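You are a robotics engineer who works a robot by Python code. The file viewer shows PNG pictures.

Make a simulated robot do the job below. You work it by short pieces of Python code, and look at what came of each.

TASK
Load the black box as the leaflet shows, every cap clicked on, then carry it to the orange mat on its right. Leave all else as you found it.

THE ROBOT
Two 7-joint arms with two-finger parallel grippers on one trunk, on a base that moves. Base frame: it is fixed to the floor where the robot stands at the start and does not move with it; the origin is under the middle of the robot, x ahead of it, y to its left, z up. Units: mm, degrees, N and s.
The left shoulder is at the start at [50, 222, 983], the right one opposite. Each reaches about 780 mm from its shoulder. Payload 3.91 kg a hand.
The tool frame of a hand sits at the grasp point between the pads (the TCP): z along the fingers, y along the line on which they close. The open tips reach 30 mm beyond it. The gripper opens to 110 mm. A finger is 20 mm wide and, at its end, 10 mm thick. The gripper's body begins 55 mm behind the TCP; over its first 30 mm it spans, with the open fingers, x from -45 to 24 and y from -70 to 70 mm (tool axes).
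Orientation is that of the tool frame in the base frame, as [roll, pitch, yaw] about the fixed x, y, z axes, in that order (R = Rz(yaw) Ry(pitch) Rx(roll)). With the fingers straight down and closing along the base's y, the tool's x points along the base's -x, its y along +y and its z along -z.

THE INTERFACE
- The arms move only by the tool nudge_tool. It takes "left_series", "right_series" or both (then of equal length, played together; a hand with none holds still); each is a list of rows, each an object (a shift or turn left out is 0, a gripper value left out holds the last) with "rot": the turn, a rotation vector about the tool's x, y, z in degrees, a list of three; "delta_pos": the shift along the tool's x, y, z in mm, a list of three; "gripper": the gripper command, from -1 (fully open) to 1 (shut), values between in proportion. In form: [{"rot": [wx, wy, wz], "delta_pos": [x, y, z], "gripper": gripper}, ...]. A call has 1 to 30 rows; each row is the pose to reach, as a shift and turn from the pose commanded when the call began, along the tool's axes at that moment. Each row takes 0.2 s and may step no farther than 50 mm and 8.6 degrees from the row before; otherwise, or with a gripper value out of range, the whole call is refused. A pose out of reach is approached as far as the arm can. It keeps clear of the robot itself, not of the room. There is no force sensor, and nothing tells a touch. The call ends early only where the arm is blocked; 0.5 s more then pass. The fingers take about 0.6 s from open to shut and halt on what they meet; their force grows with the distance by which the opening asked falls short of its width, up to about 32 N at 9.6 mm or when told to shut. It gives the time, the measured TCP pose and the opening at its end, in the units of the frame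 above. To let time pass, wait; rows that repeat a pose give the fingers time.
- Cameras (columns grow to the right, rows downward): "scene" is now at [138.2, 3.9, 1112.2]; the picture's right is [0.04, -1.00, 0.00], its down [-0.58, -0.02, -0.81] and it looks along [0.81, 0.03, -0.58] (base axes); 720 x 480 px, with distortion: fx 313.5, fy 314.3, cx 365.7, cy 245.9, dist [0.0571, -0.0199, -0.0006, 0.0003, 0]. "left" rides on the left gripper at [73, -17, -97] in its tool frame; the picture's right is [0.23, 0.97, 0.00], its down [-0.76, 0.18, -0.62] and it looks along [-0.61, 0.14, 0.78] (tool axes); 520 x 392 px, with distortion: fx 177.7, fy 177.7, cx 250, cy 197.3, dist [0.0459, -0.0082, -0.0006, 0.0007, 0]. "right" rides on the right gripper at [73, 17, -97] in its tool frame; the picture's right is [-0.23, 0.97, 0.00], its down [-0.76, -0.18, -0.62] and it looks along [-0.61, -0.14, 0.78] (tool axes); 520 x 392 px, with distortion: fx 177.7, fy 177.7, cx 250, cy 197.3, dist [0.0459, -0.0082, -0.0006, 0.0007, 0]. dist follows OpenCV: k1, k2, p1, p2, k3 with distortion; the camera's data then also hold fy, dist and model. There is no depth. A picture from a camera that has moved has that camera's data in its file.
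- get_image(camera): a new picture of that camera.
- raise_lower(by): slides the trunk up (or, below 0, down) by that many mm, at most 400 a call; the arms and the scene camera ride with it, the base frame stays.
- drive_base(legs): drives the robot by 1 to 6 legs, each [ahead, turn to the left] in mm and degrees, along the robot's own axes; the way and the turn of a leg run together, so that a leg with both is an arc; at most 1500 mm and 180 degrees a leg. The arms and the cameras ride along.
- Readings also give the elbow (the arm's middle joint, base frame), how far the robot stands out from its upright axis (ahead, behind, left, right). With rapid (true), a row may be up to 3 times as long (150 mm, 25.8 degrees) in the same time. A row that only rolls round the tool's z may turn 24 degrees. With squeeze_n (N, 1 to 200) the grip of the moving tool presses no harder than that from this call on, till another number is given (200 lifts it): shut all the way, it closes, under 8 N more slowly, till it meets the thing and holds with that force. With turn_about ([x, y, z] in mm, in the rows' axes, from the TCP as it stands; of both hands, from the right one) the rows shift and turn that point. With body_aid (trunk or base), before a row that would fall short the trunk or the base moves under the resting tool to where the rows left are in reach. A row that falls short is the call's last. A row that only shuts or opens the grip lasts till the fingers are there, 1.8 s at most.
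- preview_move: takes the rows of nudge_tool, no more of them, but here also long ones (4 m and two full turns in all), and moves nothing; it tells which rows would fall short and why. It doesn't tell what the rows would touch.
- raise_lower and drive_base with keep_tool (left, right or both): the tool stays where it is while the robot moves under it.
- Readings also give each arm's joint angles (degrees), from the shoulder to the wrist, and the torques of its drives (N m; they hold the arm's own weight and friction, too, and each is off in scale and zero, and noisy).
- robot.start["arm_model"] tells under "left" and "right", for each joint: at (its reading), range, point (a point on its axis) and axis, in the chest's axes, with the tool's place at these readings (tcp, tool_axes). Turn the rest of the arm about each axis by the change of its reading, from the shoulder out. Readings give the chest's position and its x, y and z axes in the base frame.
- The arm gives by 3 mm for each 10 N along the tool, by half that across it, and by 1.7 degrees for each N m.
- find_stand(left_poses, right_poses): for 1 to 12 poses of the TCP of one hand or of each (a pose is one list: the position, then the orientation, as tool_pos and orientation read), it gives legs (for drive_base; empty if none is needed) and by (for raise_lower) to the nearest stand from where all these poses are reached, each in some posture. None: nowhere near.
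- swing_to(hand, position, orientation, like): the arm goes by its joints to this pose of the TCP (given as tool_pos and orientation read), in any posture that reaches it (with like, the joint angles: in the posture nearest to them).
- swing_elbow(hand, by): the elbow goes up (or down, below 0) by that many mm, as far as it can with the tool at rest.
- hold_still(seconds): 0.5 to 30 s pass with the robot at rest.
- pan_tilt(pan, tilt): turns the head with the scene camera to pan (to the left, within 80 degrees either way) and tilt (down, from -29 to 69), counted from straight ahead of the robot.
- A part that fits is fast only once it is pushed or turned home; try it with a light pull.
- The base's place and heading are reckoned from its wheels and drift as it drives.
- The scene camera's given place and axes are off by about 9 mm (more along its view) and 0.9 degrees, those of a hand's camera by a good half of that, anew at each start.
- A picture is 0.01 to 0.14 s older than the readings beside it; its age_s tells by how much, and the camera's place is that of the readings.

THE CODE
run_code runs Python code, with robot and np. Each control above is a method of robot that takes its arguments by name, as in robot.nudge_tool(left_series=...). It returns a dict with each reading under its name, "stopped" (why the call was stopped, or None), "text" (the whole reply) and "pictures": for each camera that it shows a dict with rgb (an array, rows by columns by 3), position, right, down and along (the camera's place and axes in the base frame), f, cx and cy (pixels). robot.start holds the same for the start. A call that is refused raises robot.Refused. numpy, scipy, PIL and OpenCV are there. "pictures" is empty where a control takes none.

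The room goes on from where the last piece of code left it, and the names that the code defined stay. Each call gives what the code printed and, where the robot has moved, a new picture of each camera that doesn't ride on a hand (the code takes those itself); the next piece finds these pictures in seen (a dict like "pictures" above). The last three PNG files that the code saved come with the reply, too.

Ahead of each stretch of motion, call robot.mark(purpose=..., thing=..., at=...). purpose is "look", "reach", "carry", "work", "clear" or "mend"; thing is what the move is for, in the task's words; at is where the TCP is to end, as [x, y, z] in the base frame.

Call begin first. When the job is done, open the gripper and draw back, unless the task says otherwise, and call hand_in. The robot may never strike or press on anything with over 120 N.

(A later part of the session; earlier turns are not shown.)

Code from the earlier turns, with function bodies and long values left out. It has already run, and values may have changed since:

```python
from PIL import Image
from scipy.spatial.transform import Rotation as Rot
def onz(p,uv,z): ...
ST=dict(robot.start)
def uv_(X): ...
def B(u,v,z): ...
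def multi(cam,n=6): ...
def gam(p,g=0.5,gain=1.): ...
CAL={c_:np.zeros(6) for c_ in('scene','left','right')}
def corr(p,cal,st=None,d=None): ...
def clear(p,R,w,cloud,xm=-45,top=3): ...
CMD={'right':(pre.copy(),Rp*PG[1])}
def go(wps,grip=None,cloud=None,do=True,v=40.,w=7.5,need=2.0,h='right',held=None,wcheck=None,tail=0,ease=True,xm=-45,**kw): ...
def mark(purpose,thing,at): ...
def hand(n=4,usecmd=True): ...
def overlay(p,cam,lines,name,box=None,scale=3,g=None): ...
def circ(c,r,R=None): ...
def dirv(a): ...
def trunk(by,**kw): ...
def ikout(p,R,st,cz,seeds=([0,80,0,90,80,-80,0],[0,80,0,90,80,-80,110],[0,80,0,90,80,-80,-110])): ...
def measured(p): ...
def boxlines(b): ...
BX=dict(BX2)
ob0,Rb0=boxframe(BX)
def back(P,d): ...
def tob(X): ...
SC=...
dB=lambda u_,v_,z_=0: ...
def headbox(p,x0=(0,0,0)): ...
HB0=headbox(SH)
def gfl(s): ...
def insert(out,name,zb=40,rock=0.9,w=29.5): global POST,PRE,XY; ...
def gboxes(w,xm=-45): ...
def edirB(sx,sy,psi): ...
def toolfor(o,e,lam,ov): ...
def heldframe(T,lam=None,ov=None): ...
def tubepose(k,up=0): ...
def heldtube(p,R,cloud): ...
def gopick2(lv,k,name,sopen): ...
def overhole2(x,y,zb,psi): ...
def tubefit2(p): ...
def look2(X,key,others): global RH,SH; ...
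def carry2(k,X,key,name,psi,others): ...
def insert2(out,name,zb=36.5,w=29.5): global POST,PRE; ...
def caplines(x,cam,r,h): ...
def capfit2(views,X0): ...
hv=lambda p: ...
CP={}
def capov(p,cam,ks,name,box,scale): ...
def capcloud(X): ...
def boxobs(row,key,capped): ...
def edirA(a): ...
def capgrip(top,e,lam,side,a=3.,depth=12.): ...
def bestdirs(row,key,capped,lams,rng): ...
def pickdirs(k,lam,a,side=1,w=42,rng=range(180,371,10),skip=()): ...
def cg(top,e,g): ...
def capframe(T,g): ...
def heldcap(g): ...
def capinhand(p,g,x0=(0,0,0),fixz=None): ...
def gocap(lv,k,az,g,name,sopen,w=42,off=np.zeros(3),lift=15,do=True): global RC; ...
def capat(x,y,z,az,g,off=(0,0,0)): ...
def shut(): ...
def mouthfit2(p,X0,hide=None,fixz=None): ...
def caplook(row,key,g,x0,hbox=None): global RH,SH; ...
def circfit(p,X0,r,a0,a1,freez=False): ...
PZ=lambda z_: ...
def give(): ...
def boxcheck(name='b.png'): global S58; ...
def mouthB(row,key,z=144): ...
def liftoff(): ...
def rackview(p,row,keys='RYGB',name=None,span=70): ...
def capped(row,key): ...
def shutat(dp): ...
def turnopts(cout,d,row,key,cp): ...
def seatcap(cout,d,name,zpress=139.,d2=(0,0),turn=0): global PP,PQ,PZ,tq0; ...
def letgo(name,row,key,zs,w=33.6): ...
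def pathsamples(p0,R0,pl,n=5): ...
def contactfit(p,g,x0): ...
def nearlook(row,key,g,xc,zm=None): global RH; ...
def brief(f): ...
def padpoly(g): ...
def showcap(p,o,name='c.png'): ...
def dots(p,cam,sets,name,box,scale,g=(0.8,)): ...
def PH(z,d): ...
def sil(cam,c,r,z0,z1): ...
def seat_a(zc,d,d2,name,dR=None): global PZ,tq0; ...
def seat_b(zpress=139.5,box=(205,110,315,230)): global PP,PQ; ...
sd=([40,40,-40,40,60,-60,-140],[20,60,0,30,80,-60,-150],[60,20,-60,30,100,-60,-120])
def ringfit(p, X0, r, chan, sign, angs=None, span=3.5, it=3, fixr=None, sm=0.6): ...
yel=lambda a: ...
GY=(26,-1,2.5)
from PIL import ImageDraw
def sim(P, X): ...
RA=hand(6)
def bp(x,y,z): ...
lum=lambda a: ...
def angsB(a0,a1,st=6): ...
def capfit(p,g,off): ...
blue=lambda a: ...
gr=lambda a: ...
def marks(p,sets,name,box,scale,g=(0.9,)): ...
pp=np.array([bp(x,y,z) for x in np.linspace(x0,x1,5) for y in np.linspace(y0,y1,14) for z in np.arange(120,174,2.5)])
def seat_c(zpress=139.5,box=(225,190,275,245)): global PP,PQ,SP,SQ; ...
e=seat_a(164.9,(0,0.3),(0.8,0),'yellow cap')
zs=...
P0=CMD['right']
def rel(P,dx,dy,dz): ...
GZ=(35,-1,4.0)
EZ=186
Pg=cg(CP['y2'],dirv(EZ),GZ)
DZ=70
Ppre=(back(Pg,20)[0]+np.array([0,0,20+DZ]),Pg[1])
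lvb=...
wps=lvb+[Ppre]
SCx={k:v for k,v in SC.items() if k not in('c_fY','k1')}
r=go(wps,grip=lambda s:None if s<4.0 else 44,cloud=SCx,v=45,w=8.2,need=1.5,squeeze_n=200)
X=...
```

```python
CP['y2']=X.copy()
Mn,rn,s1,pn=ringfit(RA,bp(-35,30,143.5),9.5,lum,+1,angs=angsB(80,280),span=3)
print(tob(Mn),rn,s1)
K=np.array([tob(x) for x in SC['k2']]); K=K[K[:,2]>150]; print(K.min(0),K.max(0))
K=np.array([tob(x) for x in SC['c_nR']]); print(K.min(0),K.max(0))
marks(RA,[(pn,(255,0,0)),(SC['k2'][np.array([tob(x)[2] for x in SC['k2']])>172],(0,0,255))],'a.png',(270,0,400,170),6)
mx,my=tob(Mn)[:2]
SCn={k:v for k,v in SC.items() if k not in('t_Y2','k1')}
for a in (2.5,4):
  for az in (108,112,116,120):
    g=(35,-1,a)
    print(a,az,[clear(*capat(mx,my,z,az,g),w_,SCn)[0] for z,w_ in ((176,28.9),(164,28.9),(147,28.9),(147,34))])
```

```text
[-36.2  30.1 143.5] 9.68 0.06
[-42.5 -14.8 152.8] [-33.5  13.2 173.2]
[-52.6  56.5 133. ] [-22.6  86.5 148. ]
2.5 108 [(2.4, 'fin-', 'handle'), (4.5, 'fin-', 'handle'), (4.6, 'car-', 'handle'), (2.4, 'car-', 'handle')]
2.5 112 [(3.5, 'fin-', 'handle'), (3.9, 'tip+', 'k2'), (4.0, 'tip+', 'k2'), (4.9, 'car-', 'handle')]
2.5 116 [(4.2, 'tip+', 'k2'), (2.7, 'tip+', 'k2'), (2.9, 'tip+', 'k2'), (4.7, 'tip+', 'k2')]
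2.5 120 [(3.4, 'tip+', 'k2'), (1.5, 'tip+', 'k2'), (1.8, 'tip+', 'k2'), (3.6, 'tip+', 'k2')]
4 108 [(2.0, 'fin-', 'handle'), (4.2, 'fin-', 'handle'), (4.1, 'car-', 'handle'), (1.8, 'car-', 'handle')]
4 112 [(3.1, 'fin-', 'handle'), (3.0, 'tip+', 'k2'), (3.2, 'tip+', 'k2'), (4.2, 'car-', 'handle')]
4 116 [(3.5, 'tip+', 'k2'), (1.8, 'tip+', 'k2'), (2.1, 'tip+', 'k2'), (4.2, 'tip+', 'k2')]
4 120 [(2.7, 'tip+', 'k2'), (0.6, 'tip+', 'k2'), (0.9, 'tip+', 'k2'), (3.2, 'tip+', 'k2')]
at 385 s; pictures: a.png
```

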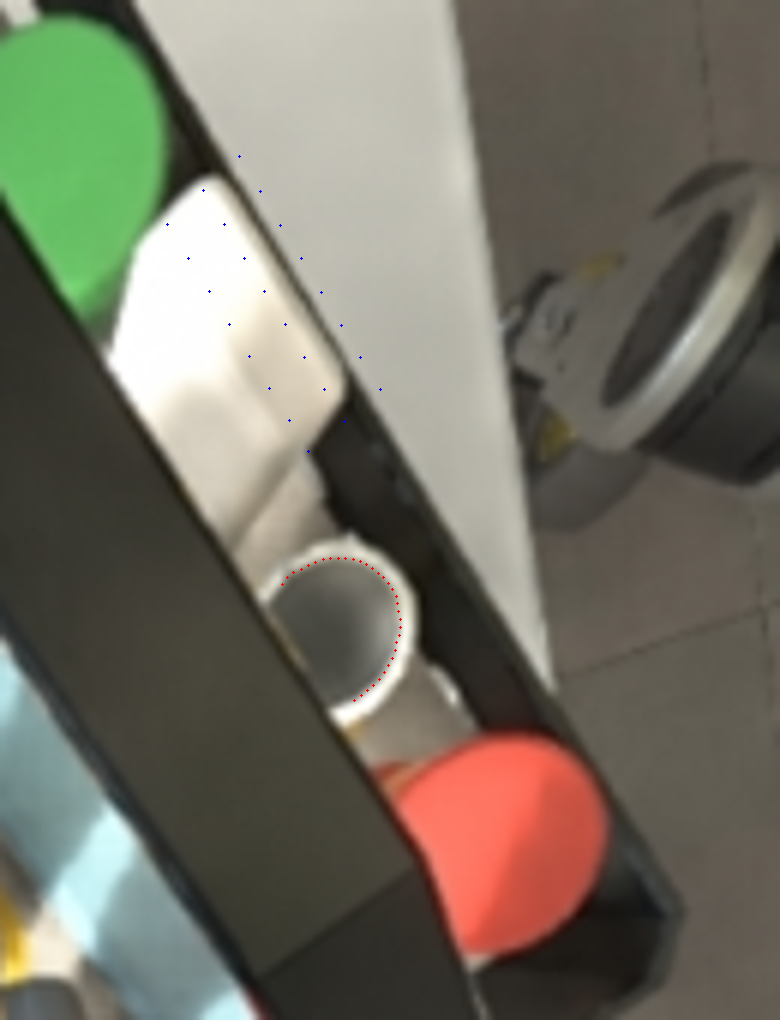

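```python
GZ=(35,-1,3.0)
Pg=cg(CP['y2']+dB(0.8,0.3,0),dirv(EZ),GZ)
mark('reach','yellow cap',Pg[0])
r=go([(back(Pg,8)[0]+np.array([0,0,12]),Pg[1],25),Pg+(9,)],cloud={k:v for k,v in SC.items() if k!='cap_y2'},need=2)
RC=hand(4)
X,r_,sd_,pts=ringfit(RC,CP['y2'],14.5,yel,-1)
Cf=capframe(RC['T'],GZ)
dp=X-Cf[0]; print(dp, Cf[1].inv().apply(dp), r_,sd_)
print([ (uv_(m[0])-uv_(CMD['right'][0])).round(1) for m in measured(RC)])
if np.hypot(*dp[:2])<4 and abs(dp[2])<2:
    dp[2]=0
    ok=shutat(dp) if np.hypot(*dp[:2])>1 else shut(); print(ok)
    RC=hand(5)
    Xc,offZ,rc,sd_,pc=capfit(RC,GZ,(0,0,0.5)); print(offZ,rc,sd_)
    overlay(RC,RC['cam'],[circ(Xc,rc)],'c.png',box=(170,90,350,270),scale=4,g=(0.9,))
```

```text
clear (23.4, 'tip-', 'trim', np.float64(1.89)) arm 118 jm 26
err [ 1.3  0.7 -1.7] 0.3 w 43.7 q [  81.1   49.9 -110.    29.2   88.4  -42.4 -139.9] cz 1060.8
[-1.3 -0.   0.6] [1.3 0.4 0.6] 14.62 0.16
[array([ 0.9,  0.2, -0.8]), array([ 0.9,  1.2, -1.7]), array([ 1.3, -0.8, -0.8])]
width 28.2 [ 0.6 -0.1 -2.7]
True
[ 0.4 -0.5  0.5] 14.46 0.21
at 387 s; pictures: scene, c.png
```

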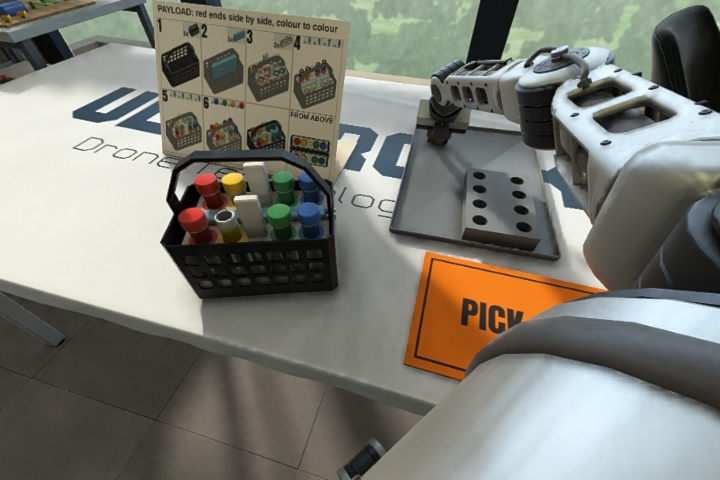

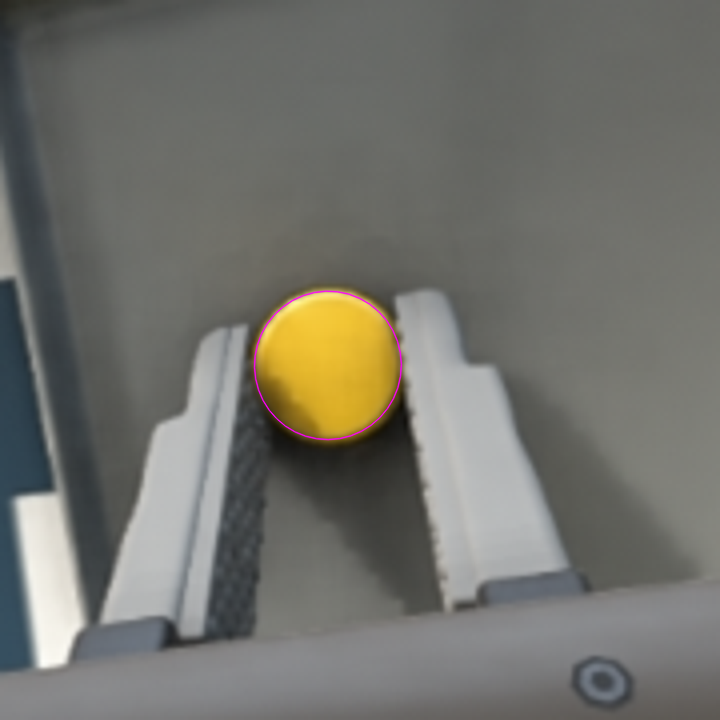

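```python
offZ=np.array([0.4,-0.3,1.3]); GH=GZ; SC.pop('cap_y2',None)
mark('carry','yellow cap',capat(mx,my,147.5,113,GZ,offZ)[0])
trunk(140)
print(tob(CMD['right'][0]))
wps=[capat(240,-270,215,150,GZ,offZ),capat(100,-120,252,128,GZ,offZ),capat(-20,15,256,115,GZ,offZ),capat(-54,42,238,113,GZ,offZ)+(35,),capat(-54,45,205,113,GZ,offZ)+(22,),capat(-46,44,180,113,GZ,offZ)+(12,)]
r=go(wps,cloud=SC,held=heldcap(GZ),v=45,w=8.2,need=4,do=False)
P=wps[-1]; T0=RC['T']
box=(150,60,390,260); sc=3
im=Image.fromarray(gam(RC,0.9)).crop(box).resize(((box[2]-box[0])*sc,(box[3]-box[1])*sc),Image.BICUBIC); dr=ImageDraw.Draw(im)
for X,col in ((circ(bp(mx,my,144),12),(255,0,255)),(circ(bp(-37,69,148),14.3),(255,0,0)),(circ(bp(-37,-36,148),14.3),(0,200,0)),(circ(bp(-36,-2,173),8),(255,255,255))):
    q=(sim(P,X)-box[:2])*sc; dr.line([tuple(x) for x in q],fill=col,width=1)
im.save('a.png')
```

```text
trunk 137.20000000000005 err [ 0.4 -1.1 -2.6]
[ 359.9 -368.7  175.4]
clear (12.9, 'fin-', 'handle', np.float64(6.0)) arm 121 jm 10
rows 19 every row is in reach
at 389 s; pictures: scene, a.png
```

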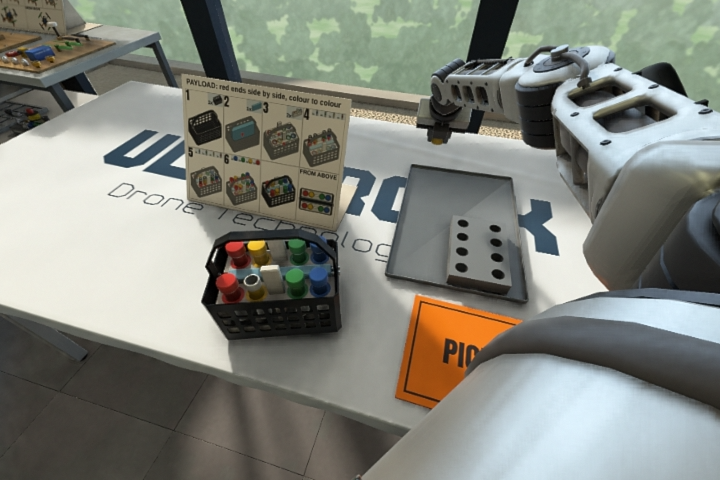

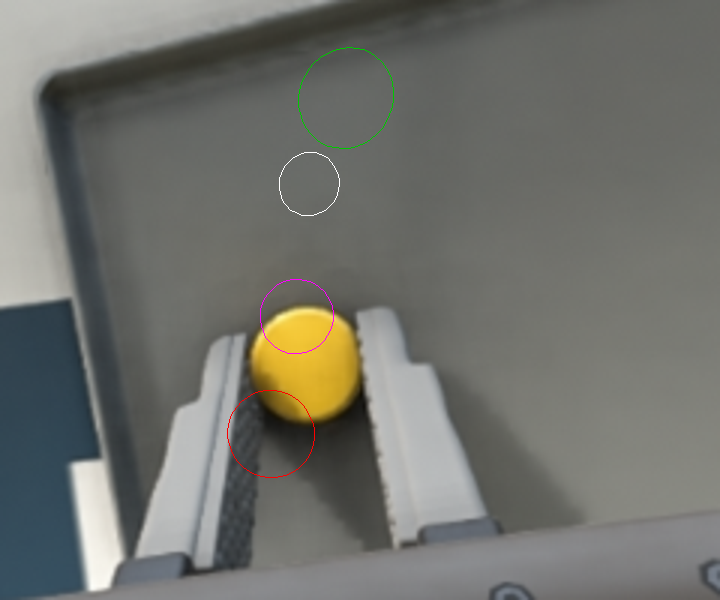

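```python
SM=multi('scene',6)
wps[-2]=capat(-55,49,205,113,GZ,offZ)+(22,); wps[-1]=capat(-48,49,179,113,GZ,offZ)+(12,)
r=go(wps,cloud=SC,held=heldcap(GZ),v=45,w=8.2,need=4)
RA=hand(6)
Xc,oc,rc,sd_,pc=capfit(RA,GZ,offZ); print('cap',tob(Xc),oc,rc,sd_)
vis=angsB(205,385)
Mi,ri,s1,pi_=ringfit(RA,bp(mx,my,143.5),9.5,lum,+1,angs=vis,span=3.0)
Mo,ro,s2,po=ringfit(RA,Mi,12,blue,-1,angs=vis,span=1.8)
print('mouth',tob(Mi),ri,s1,tob(Mo),ro,s2)
Gf,rg,s3,pg=ringfit(RA,bp(-37,-36,148),14.3,lambda a:a[...,1],-1,angs=angsB(150,390),span=4)
print('green',tob(Gf),rg,s3)
marks(RA,[(pc,(255,0,255)),(pi_,(255,0,0)),(po,(0,0,255)),(pg,(255,255,0))],'a.png',(185,50,335,215),6)
overlay(RA,RA['cam'],list(boxlines(BX)),'b.png',box=(90,0,400,280),scale=3,g=(0.9,))
print([ Rb0.inv().apply(m[0]-CMD['right'][0]).round(1) for m in measured(RA)])
```

```text
clear (14.9, 'fin-', 'handle', np.float64(6.0)) arm 121 jm 10
err [ 0.2 -0.3 -2.8] 0.2 w 28.2 q [  94.3   -3.2 -117.8   67.7   97.4 -100.2  -12.9] cz 1198.3
cap [-48.   49.3 177.5] [ 0.8 -0.5  1.3] 14.37 0.2
mouth [-37.2  29.4 143.5] 9.57 0.07 [-37.   29.5 143.5] 11.85 0.07
green [-37.3 -39.3 148. ] 14.48 0.18
[array([-0.3, -0.1, -3.3]), array([ 0.2, -0.3, -2.8]), array([ 0. ,  0.1, -4.1])]
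at 393 s; pictures: scene, a.png, b.png
```

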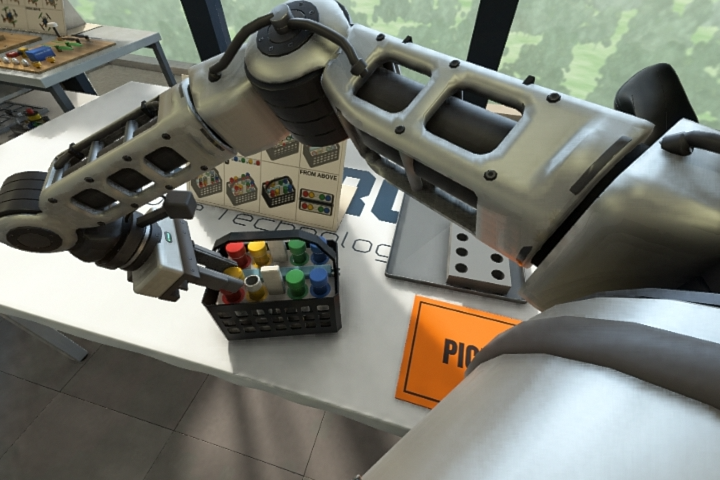

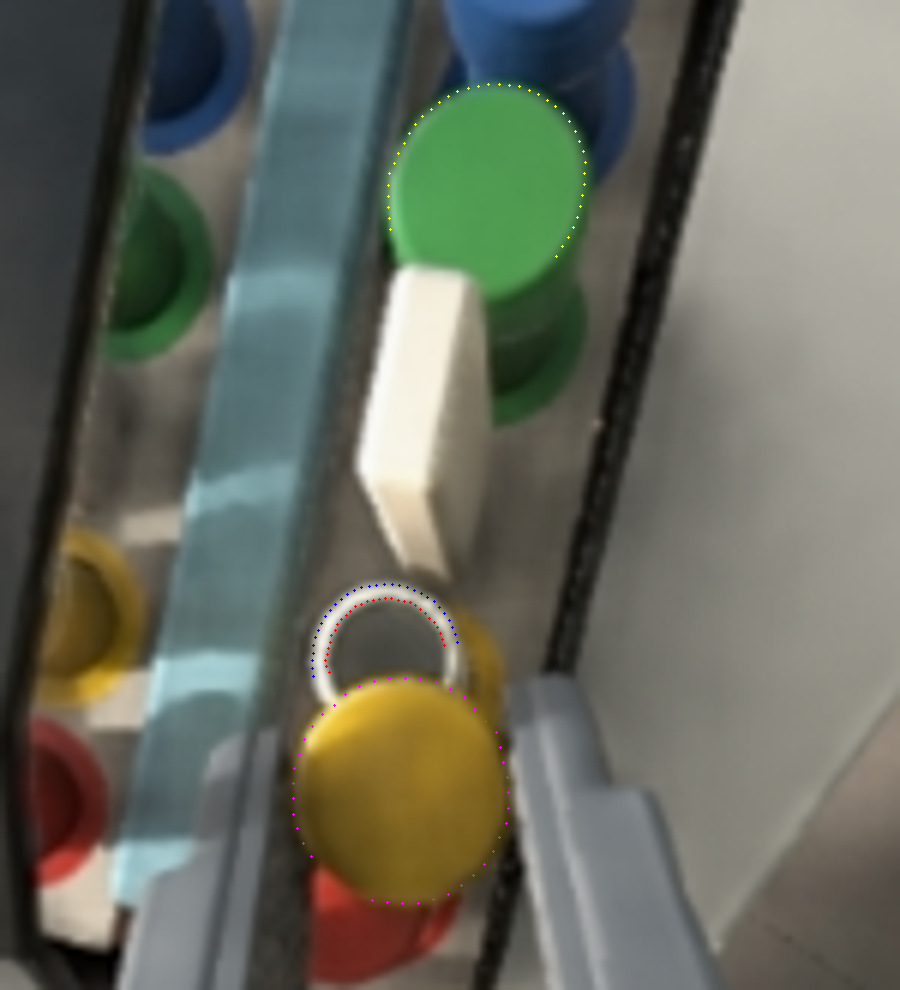

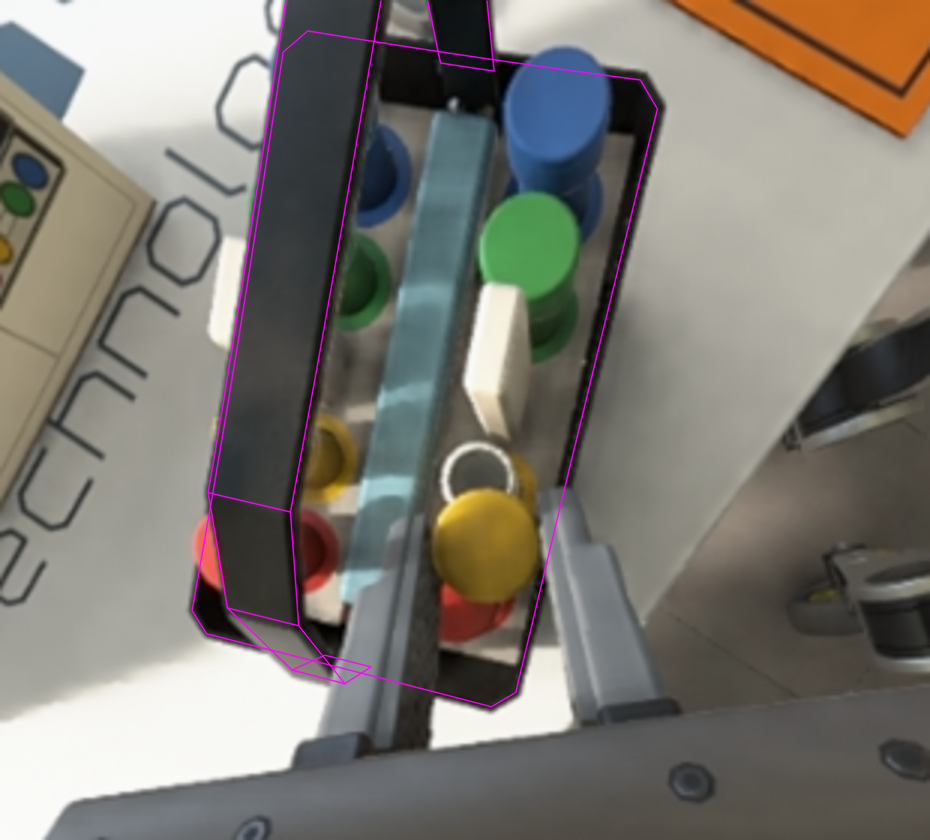

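```python
px=np.array([[398,266],[470,268],[428,487],[358,468]])/6+[185,50]-0.5
post=np.array([onz(RA['cam'],q,750.9+173) for q in px]); pb=np.array([tob(x) for x in post]); print(pb)
x0,y0=pb.min(0)[:2]; x1,y1=pb.max(0)[:2]
pp2=np.array([bp(x,y,z) for x in np.linspace(x0,x1,5) for y in np.linspace(y0,y1,14) for z in np.arange(120,174,2.5)])
SL={'handle':SC['handle']+Rb0.apply([-0.8,0,0]),'post':pp2,'c_nR':SC['c_nR']+Rb0.apply([0,-3,0]),'rim':SC['rim']}
Mm=0.5*(Mi+Mo); d=tob(Mm)[:2]-np.array([-47.9,49.1]); print(d)
tx,ty=-48+d[0],49+d[1]
for az in (109,111,113,115,117):
    print(az,[clear(*capat(tx,ty,z,az,GZ,offZ),w_,SL)[0] for z,w_ in ((172,28.9),(160,28.9),(147.5,28.9),(147.5,34))])
```

```text
[[-32.2 -15.7 173. ]
 [-41.4 -17.  173. ]
 [-42.2  10.1 173. ]
 [-32.6   9.5 173. ]]
[ 10.8 -19.6]
109 [(4.0, 'fin-', 'handle'), (6.0, 'fin-', 'handle'), (5.2, 'car-', 'handle'), (2.9, 'car-', 'handle')]
111 [(4.7, 'fin-', 'handle'), (6.1, 'tip+', 'post'), (6.1, 'tip+', 'post'), (4.0, 'car-', 'handle')]
113 [(5.3, 'fin-', 'handle'), (5.5, 'tip+', 'post'), (5.5, 'tip+', 'post'), (5.2, 'car-', 'handle')]
115 [(5.0, 'tip+', 'post'), (4.9, 'tip+', 'post'), (4.9, 'tip+', 'post'), (5.2, 'tip-', 'c_nR')]
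117 [(4.3, 'tip+', 'post'), (4.3, 'tip+', 'post'), (4.3, 'tip+', 'post'), (4.7, 'tip-', 'c_nR')]
at 393 s; pictures: none, as the robot has not moved
```

```python
AZ=113
mark('work','yellow cap',capat(tx,ty,147.5,AZ,GZ,offZ)[0])
r=go([capat(tx-2.5,ty+4,173,AZ,GZ,offZ)+(10,),capat(tx,ty,167,AZ,GZ,offZ)+(6,)],cloud=SL,held=heldcap(GZ),need=2.5)
RB_=hand(6)
Xc2,oc2,rc,sd_,pc=capfit(RB_,GZ,offZ)
Gf2,rg2,s3,pg=ringfit(RB_,Gf,14.4,lambda a:a[...,1],-1,angs=angsB(150,390),span=3)
print('cap',tob(Xc2),oc2,'green',tob(Gf2),rg2,s3,'moved',tob(Gf2)-tob(Gf))
Cf=capframe(RB_['T'],GZ); Ct=Cf[0]+Cf[1].apply([0.6,-0.45,1.3])
dd=tob(Mm+(Gf2-Gf))[:2]-tob(Ct)[:2]; print('shift',dd,tob(Ct))
marks(RB_,[(pc,(255,0,255)),(pg,(255,255,0)),(post+(Gf2-Gf),(255,0,0))],'a.png',(185,50,335,215),6)
print([ Rb0.inv().apply(m[0]-CMD['right'][0]).round(1) for m in measured(RB_)])
```

```text
clear (3.8, 'cap', 'post', np.float64(2.0)) arm 120 jm 14
err [-0.4  0.2 -3.6] 0.2 w 28.2 q [  93.7    0.5 -118.7   71.5   95.7  -98.4  -12.2] cz 1198.3
cap [-37.4  29.6 165.2] [ 0.5 -0.6  1.3] green [-37.7 -39.2 148. ] 14.38 0.2 moved [-0.4  0.1  0. ]
shift [ 0. -0.] [-37.5  29.6 165.2]
[array([-1.2, -0.3, -3.6]), array([-0.4,  0.2, -3.6]), array([-0.2,  0.5, -4.4])]
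at 395 s; pictures: scene, a.png
```

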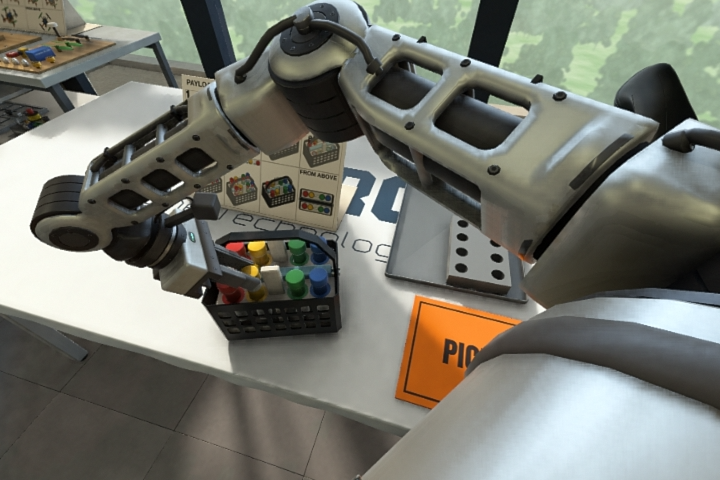

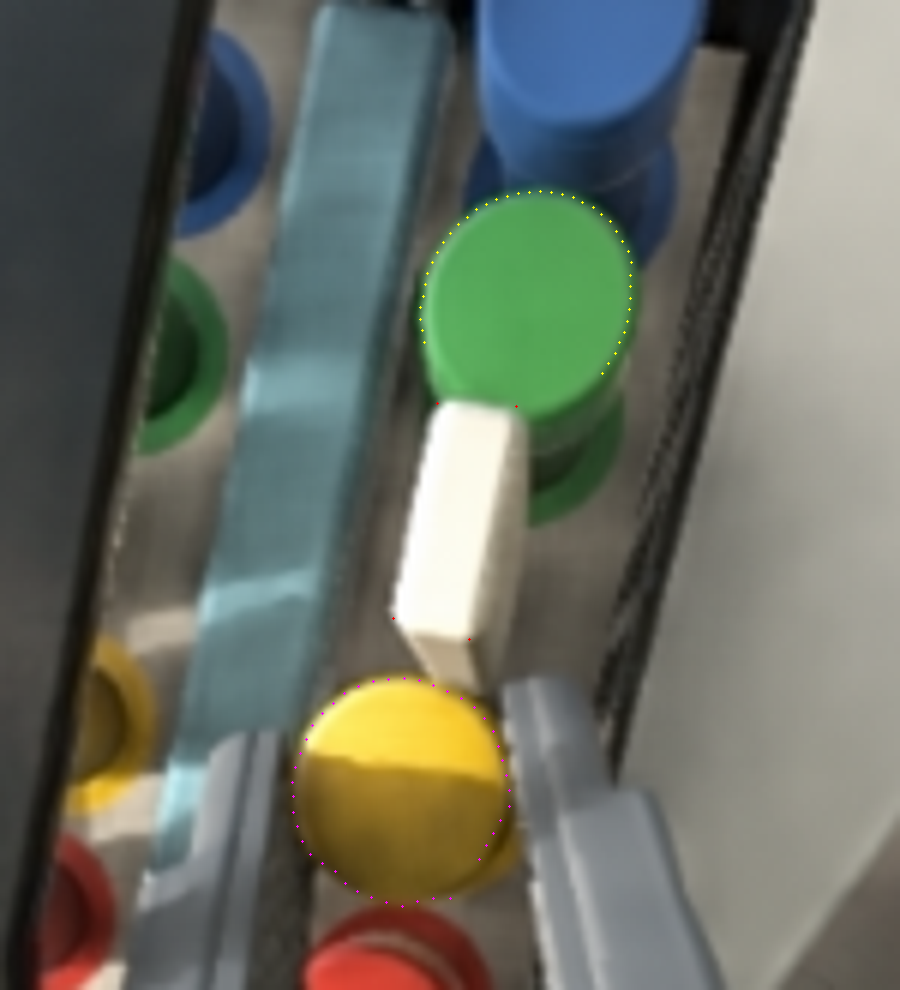

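```python
def seat_c(zpress=139.5,box=(225,190,275,245),bias=0):
    global PP,PQ,SP,SQ
    go([PZ(149)+(4,),PZ(zpress)+(4,)])
    e=give(); zs=zpress+e[2]-bias; print('cap top at',round(zs,1)); PP=hand(3); SP=multi('scene',5)
    go([PZ(zs+6)+(6,)]); PQ=hand(3); SQ=multi('scene',5)
    w=box[2]-box[0]; h=box[3]-box[1]
    im=np.hstack([np.array(Image.fromarray(gam(p,0.8)).crop(box).resize((w*11,h*11),Image.BICUBIC)) for p in (SP,SQ)])
    Image.fromarray(im).save('a.png')
    return zs
e=seat_a(165.2,(0,0),(-0.5,0),'yellow cap')
if e[2]<-0.5:
    zs=seat_c(139.5,(230,255,280,310),bias=e[2])
else:
    print('BLOCKED?')
```

```text
err [ 0.8 -1.  -3.2] 0.2 w 28.2 q [  92.2    0.1 -119.2   70.4   94.8  -97.6  -12.2] cz 1198.3
   give [ 0.8 -0.  -3.3] F [ 0.3  0.2 -0.5] w 28.2
err [ 0.7 -0.1  5.8] 0.8 w 28.2 q [  91.1   -0.8 -119.4   68.8   94.3  -97.9  -12.7] cz 1199.3
   give [0.3 0.1 5.7] F [-1.5 -0.  17.3] w 28.2
cap top at 148.5
err [ 1.1  0.6 -3.7] 0.3 w 28.2 q [  92.1    0.3 -119.5   70.7   94.8  -97.2  -12.1] cz 1202.7
at 398 s; pictures: scene, a.png
```

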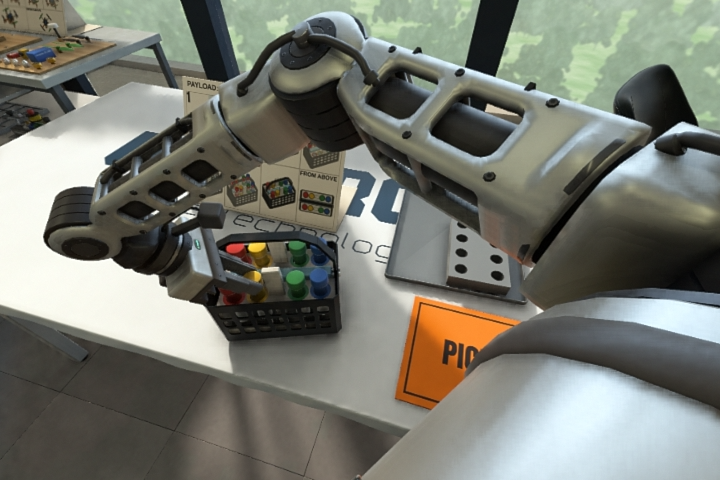

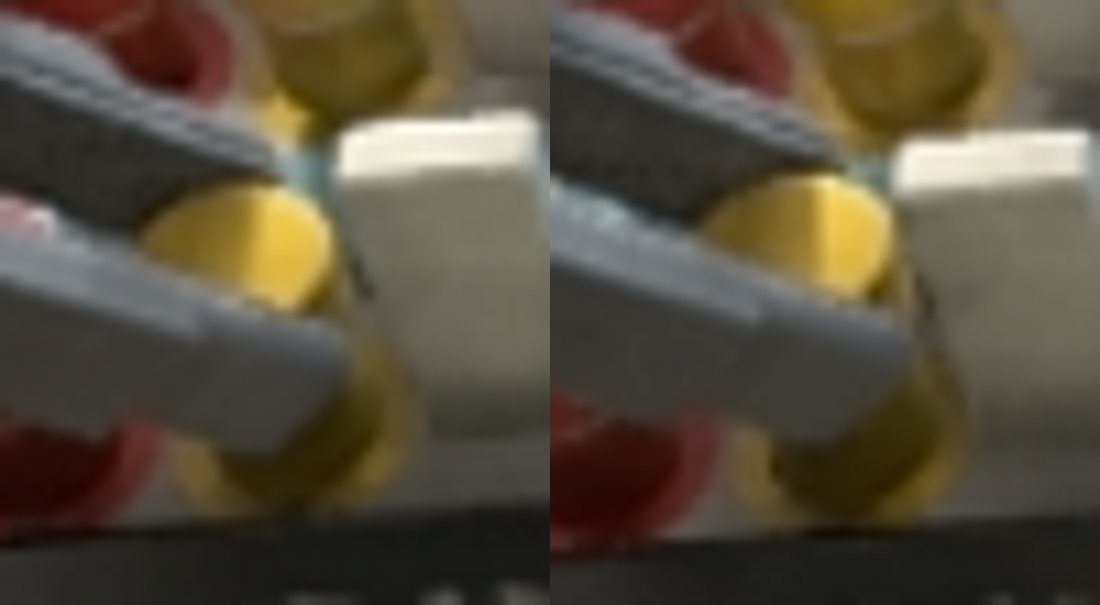

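```python
cout=(None,None,None,np.array([0.6,-0.45,1.3]))
lv=letgo('yellow cap','n','Y',zs)
P0=CMD['right']
cam=corr(SM,CAL['scene'])
img=Image.fromarray(gam(SM,0.9)).crop((370,260,560,430)).resize((190*5,170*5),Image.BICUBIC); img.save('a.png')
a=np.asarray(SM['rgb'],float); m=((a[...,0]-a[...,2])>70)&(a[...,0]>1.35*a[...,1])
m[:280]=False; m[:,:380]=False
import cv2
cs,_=cv2.findContours(m.astype(np.uint8),cv2.RETR_EXTERNAL,cv2.CHAIN_APPROX_NONE); c=max(cs,key=cv2.contourArea)
ap=cv2.approxPolyDP(c,2.5,True)[:,0,:]
for q in ap: print(q,uv_(onz(cam,q.astype(float),751.5)))
# the near left corner as the hand camera saw it
print('hand NL',uv_(onz(RA['cam'],np.array([905/3+90-.5,136/3-.5]),751.5)), 'edge',uv_(onz(RA['cam'],np.array([668/3+90-.5,0.]),751.5)))
print(headbox(SM,HB0)-HB0 if False else '')
print(ST.get('text','')[-900:])
```

```text
err [ 1.4 -0.4 -3.7] 0.1 w 28.2 q [  91.3   -0.3 -119.7   69.5   94.5  -97.1  -12.4] cz 1202.9
width 33.2
[521 320] [629.8 154.5 751.5]
[416 295] [617.9 361.7 751.5]
[396 397] [410.9 351.4 751.5]
[433 407] [416.1 290.7 751.5]
[437 402] [425.7 285.8 751.5]
[403 390] [425.3 342.9 751.5]
[407 371] [458.1 343.7 751.5]
[407 390] [427.5 336.6 751.5]
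[439 400] [429.8 283.2 751.5]
[463 379] [476.9 249.4 751.5]
[468 345] [542.2 247.4 751.5]
[480 350] [539.7 225.6 751.5]
hand NL [410.9 353.9 751.5] edge [548.7 362.  751.5]

time: 399.3
left_tool_pos: [336.1, 690.9, 1226.5]
left_orientation: [179.9, 0.0, -147.7]
left_width: 110.1
left_joint angles: [-2.2, 123.1, 23.8, 108.1, 128.1, -96.8, 28.3]
left_joint torques: [7.34, 7.86, 7.0, -4.25, 0.02, 0.09, 0.01]
left_elbow: [55.6, 657.7, 1369.2]
right_tool_pos: [664.3, 390.9, 916.8]
right_orientation: [-179.9, -35.2, -67.5]
right_width: 33.2
right_joint angles: [91.2, -0.3, -119.7, 69.5, 94.4, -97.1, -12.4]
right_joint torques: [12.13, 0.15, 3.99, -0.58, -0.15, -0.39, -0.03]
right_elbow: [642.7, 235.6, 1199.5]
right joints allow a turn about the tool's z of: [190.0, -160.0]
trunk travel left (down, up): [-441.0, 42.0]
robot x, y, heading: [238.1, 219.6, 32.3]
stands out: [519.0, 293.0, 541.0, 293.0]
chest position: [239.0, 220.5, 1202.8]
chest axes: [[0.8454, 0.5341, 0.0], [-0.5341, 0.8454, 0.0], [0.0, 0.0, 1.0]]
head pan, tilt: [-38.0, 47.9]
at 399 s; pictures: scene, a.png
```

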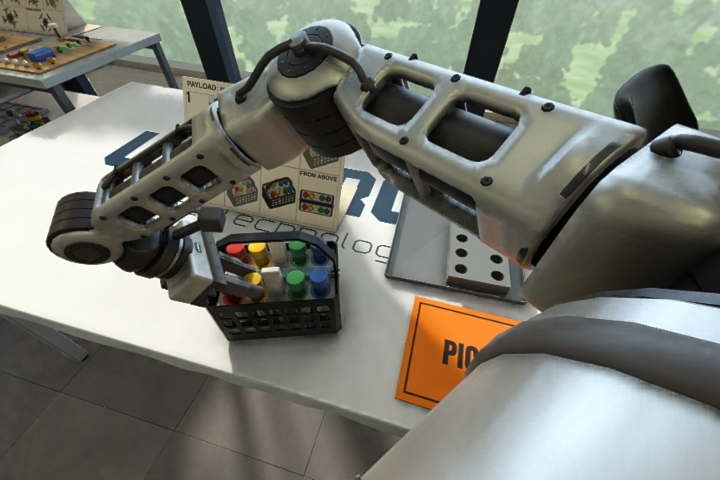

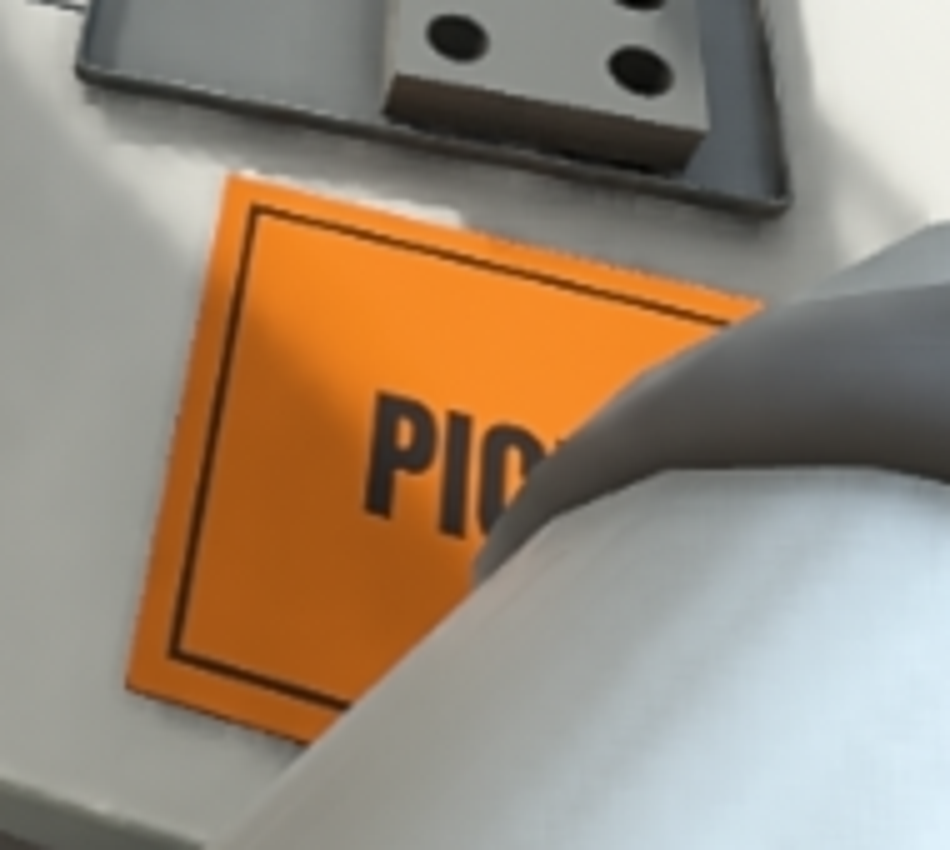

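```python
def Rdown(azx):  # fingers straight down, tool x along base azimuth azx
    x=np.array([np.cos(np.radians(azx)),np.sin(np.radians(azx)),0]); z=np.array([0,0,-1.]); return Rot.from_matrix(np.c_[x,np.cross(z,x),z])
Rh=Rdown(270+BX['yaw'])
Ph=(bp(0,-2.5,212),Rh)
print('grasp',ikout(Ph[0],Ph[1],None,None,([90,0,-110,70,95,-90,-20],)))
MAT=B(523,209.6,750.9); matyaw=-23.8+3.0
Rm=Rdown(270+matyaw)
x,y,hd=ST['robot x, y, heading']; H=np.array([np.cos(np.radians(hd)),np.sin(np.radians(hd)),0])
sds=([90,0,-110,70,95,-90,-20],[60,60,-80,120,70,-80,-60],[30,80,-20,120,80,-80,-60])
for bk in (130,160,190,220):
    st=(x-bk*H[0],y-bk*H[1],hd)
    for z in (212,272):
        print(bk,z,ikout(MAT+[0,0,z],Rm,st,None,sds))
print(uv_(MAT+190*H))
K=np.array([uv_(x) for x in SC['block']]); print(K.min(0),K.max(0))
K=np.array([uv_(x) for x in SC['leaf']]); print(K.min(0),K.max(0))
K=np.array([uv_(x) for x in SC['trim']]); print(K.min(0),K.max(0))
```

```text
grasp ([89, 35, -99, 95, 89, -81, 2], 34, [613, 338, 1197])
130 212 ([83, 97, -95, 131, 83, -81, -2], 13, [506, -74, 1203])
130 272 ([92, 98, -90, 132, 91, -92, -3], 12, [503, -78, 1202])
160 212 ([85, 92, -96, 126, 84, -81, -2], 18, [506, -75, 1200])
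160 272 ([95, 92, -93, 126, 91, -92, -3], 18, [504, -78, 1203])
190 212 ([86, 86, -96, 120, 85, -81, -3], 24, [503, -75, 1198])
190 272 ([97, 87, -95, 120, 91, -91, -3], 24, [502, -78, 1205])
220 212 ([87, 81, -96, 113, 86, -82, -4], 31, [497, -75, 1197])
220 272 ([98, 81, -96, 114, 92, -91, -4], 24, [496, -78, 1209])
[629.  367.3 750.9]
[666.5 186.5 762. ] [870.8 326.3 786. ]
[790. 580. 755.] [ 870. 1000. 1010.]
[642.1 145.1 759. ] [1103.6  478.1  764. ]
at 399 s; pictures: none, as the robot has not moved
```

```python
from scipy.spatial.transform import Slerp
sl=Slerp([0,1],Rot.concatenate([P0[1],Rh]))
Ppre=(bp(0,-2.5,266),Rh)
wps=[lv[0],(lv[1][0]+Rb0.apply([-5,0,0]),P0[1],20),(bp(-64,66,240),sl(0.15),32),(bp(-50,48,268),sl(0.5)),(bp(-20,16,276),sl(0.87)),Ppre+(25,)]
for w_ in wps: print(tob(w_[0]))
SCx={k:v for k,v in SC.items() if k not in('c_nY','k1','k2','t_Y2')}; SCx['post2']=pp2
mark('reach','black box',Ph[0])
r=go(wps,grip=lambda s:None if s<3.0 else 46,cloud=SCx,v=45,w=8.2,need=2.5,squeeze_n=200)
if r:
    RA=hand(6); SA=multi('scene',6)
    overlay(RA,RA['cam'],list(boxlines(BX)),'b.png',box=(110,20,410,300),scale=3,g=(0.9,))
    Image.fromarray(gam(SA,0.8)).crop((200,225,350,345)).resize((150*7,120*7),Image.BICUBIC).save('a.png')
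    print([ Rb0.inv().apply(m[0]-CMD['right'][0]).round(1) for m in measured(RA)])
```

```text
[-47.2  50.9 181.5]
[-58.   64.6 208.8]
[-64.  66. 240.]
[-50.  48. 268.]
[-20.  16. 276.]
[ -0.   -2.5 266. ]
clear (8.5, 'tip+', 'post2', np.float64(0.18)) arm 113 jm 14
err [ 0.6 -1.  -2.8] 0.3 w 46.5 q [ 102.8   35.3 -106.3   96.7   99.3  -80.1    2.1] cz 1199.4
[array([ 0.6, -1.7, -1.6]), array([ 0.6, -1. , -2.8]), array([ 1.3, -1. , -2.7])]
at 402 s; pictures: scene, b.png, a.png
```

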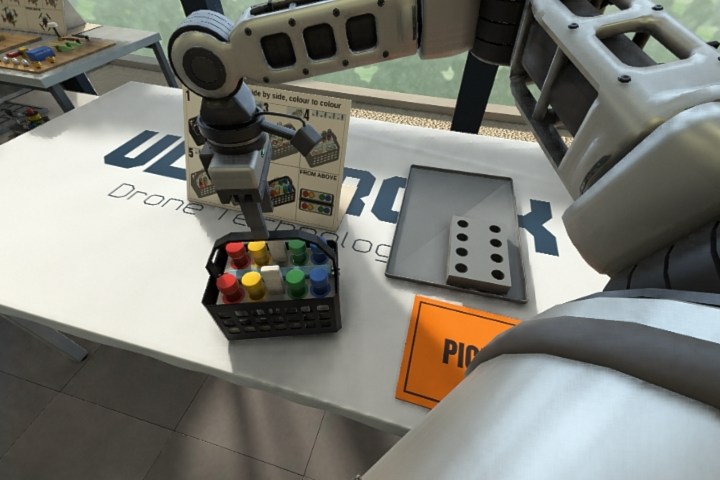

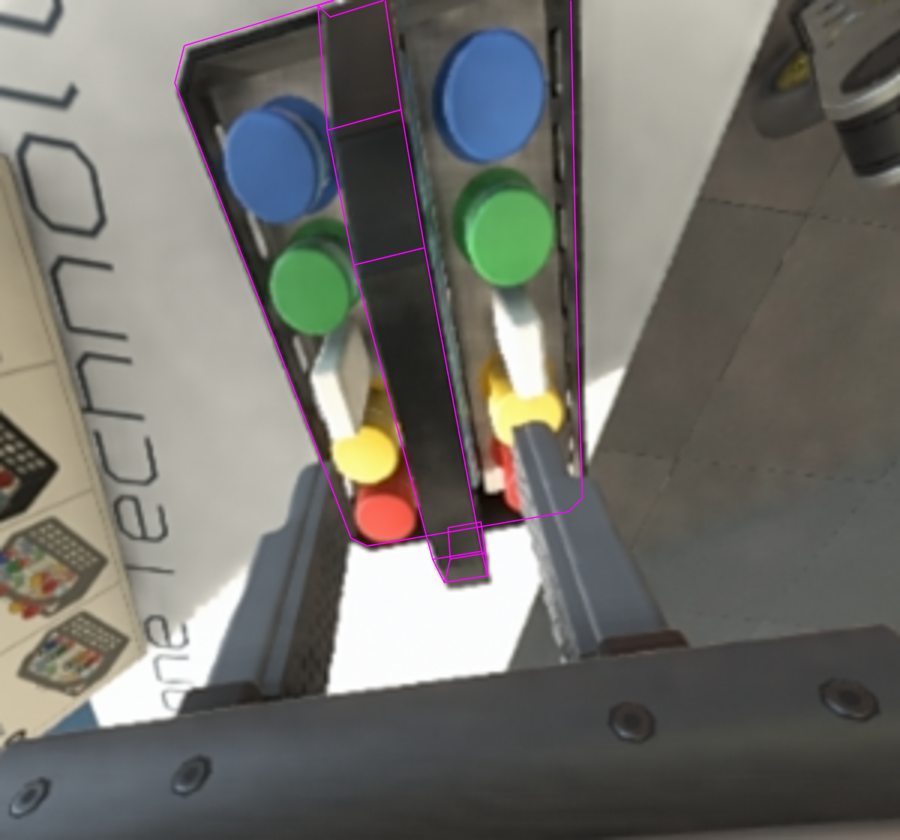

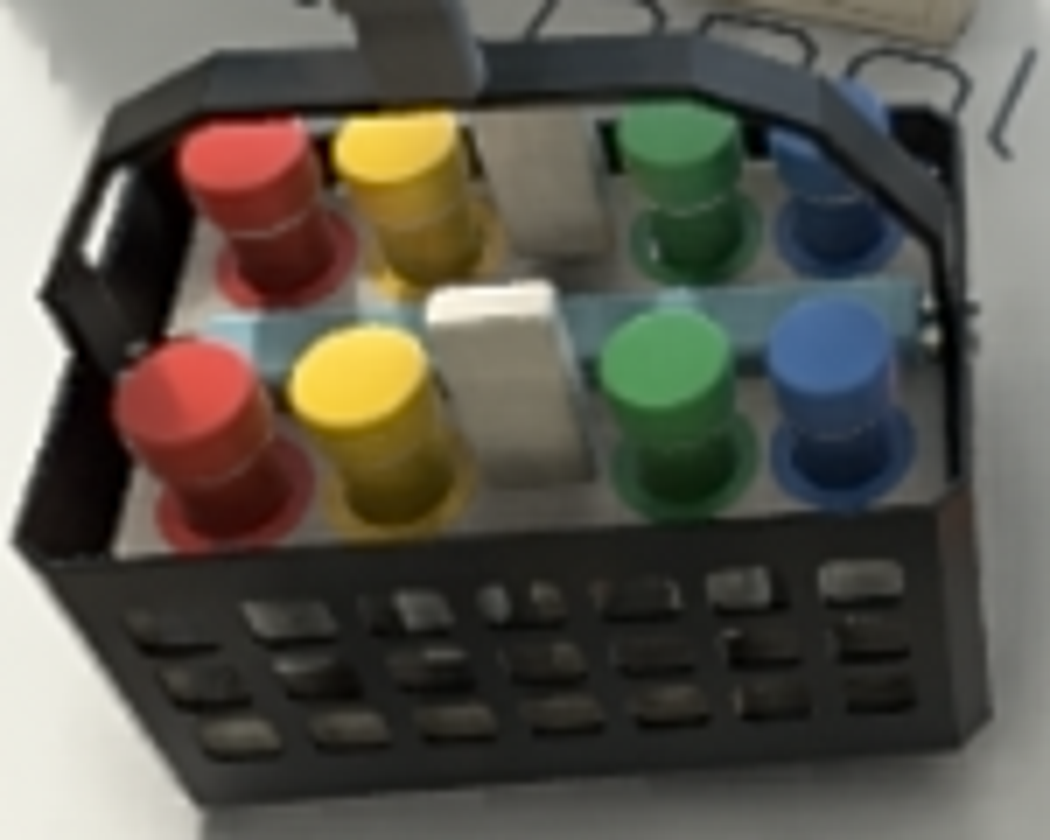

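```python
box=(236,264,272,304); sc=14
ims=[np.array(Image.fromarray(gam(p,0.6)).crop(box).resize(((box[2]-box[0])*sc,(box[3]-box[1])*sc),Image.BICUBIC)) for p in (SP,SQ,SA)]
Image.fromarray(np.hstack(ims)).save('a.png')
# heights of the cap tops: hand view now against hand view from the side
box=(215,130,310,215); sc=6
ims=[np.array(Image.fromarray(gam(p,0.8)).crop(box).resize(((box[2]-box[0])*sc,(box[3]-box[1])*sc),Image.BICUBIC)) for p in (PP,PQ)]
Image.fromarray(np.hstack(ims)).save('b.png')
```

```text
at 402 s; pictures: a.png, b.png
```

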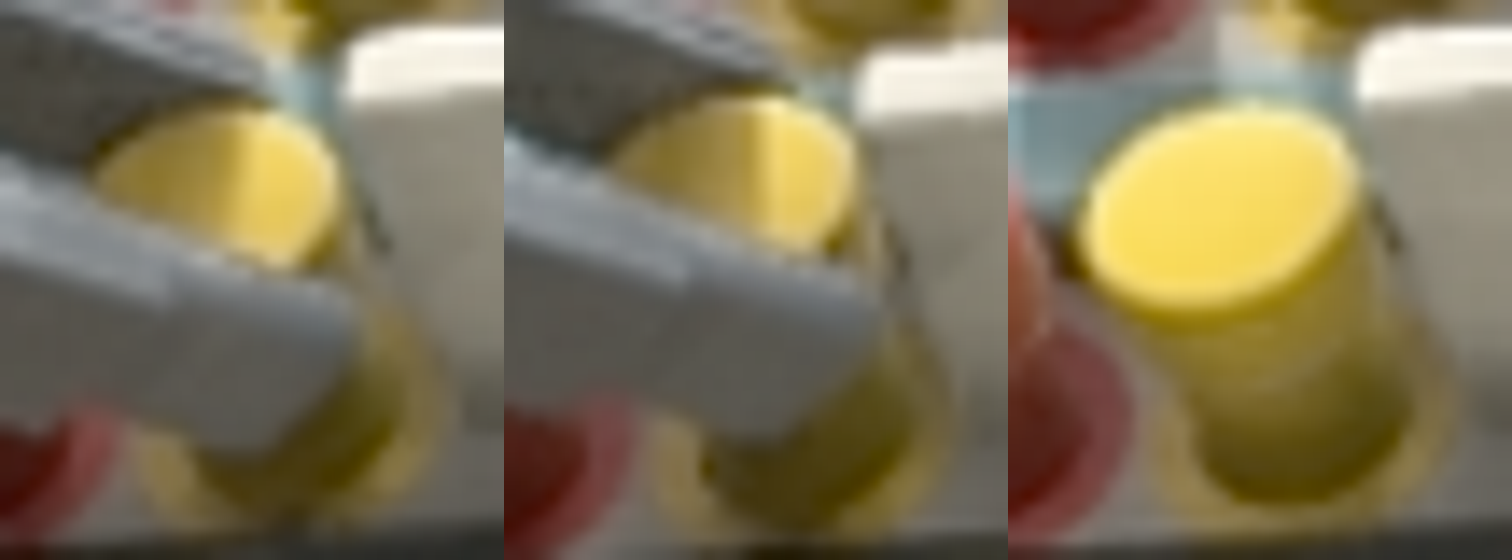

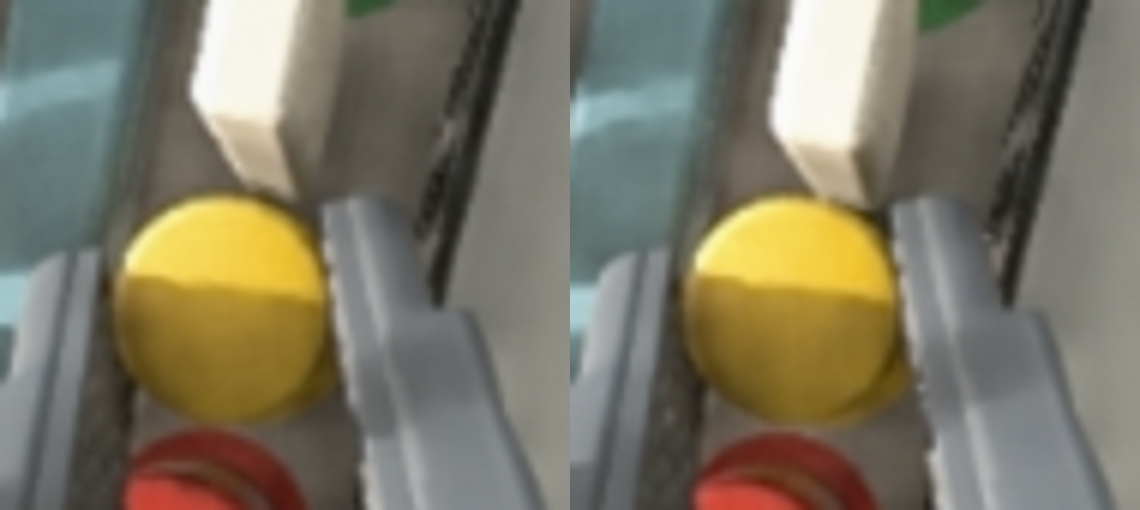

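```python
Ph=(bp(-0.5,-2.0,215),Rh)
mark('reach','black box',Ph[0])
r=go([(bp(-0.5,-2,232),Rh,20),Ph+(10,)],cloud=SCx,need=2.5)
if r:
    shut()
    print(ST['right_width'])
    tq0=np.array(ST['right_joint torques']); G1=hand(3)
    if 15<ST['right_width']<23:
        mark('carry','black box',MAT+[0,0,215])
        go([(bp(-0.5,-2,225),Rh,5),(bp(-0.5,-2,245),Rh,10)])
        e=give(); G2=hand(3)
        box=(150,60,390,290); sc=3
        Image.fromarray(np.hstack([np.array(Image.fromarray(gam(p,0.8)).crop(box).resize(((box[2]-box[0])*sc,(box[3]-box[1])*sc),Image.BICUBIC)) for p in (G1,G2)])).save('b.png')
```

```text
clear (12.5, 'tip+', 'post2', np.float64(2.0)) arm 143 jm 34
err [ 1.5 -0.2 -4.4] 0.2 w 46.5 q [  97.    34.1 -108.7   95.5   94.3  -74.7    2.8] cz 1201.5
width 18.8 [ 0.3  0.1 -3.4]
18.8
err [ 0.6  0.1 -3.3] 0.3 w 18.8 q [  99.6   34.7 -106.5   96.3   96.6  -78.3    2.6] cz 1201.1
   give [ 0.9  0.6 -4.1] F [ 2.6 -1.6 -8.4] w 18.8
at 405 s; pictures: scene, b.png
```

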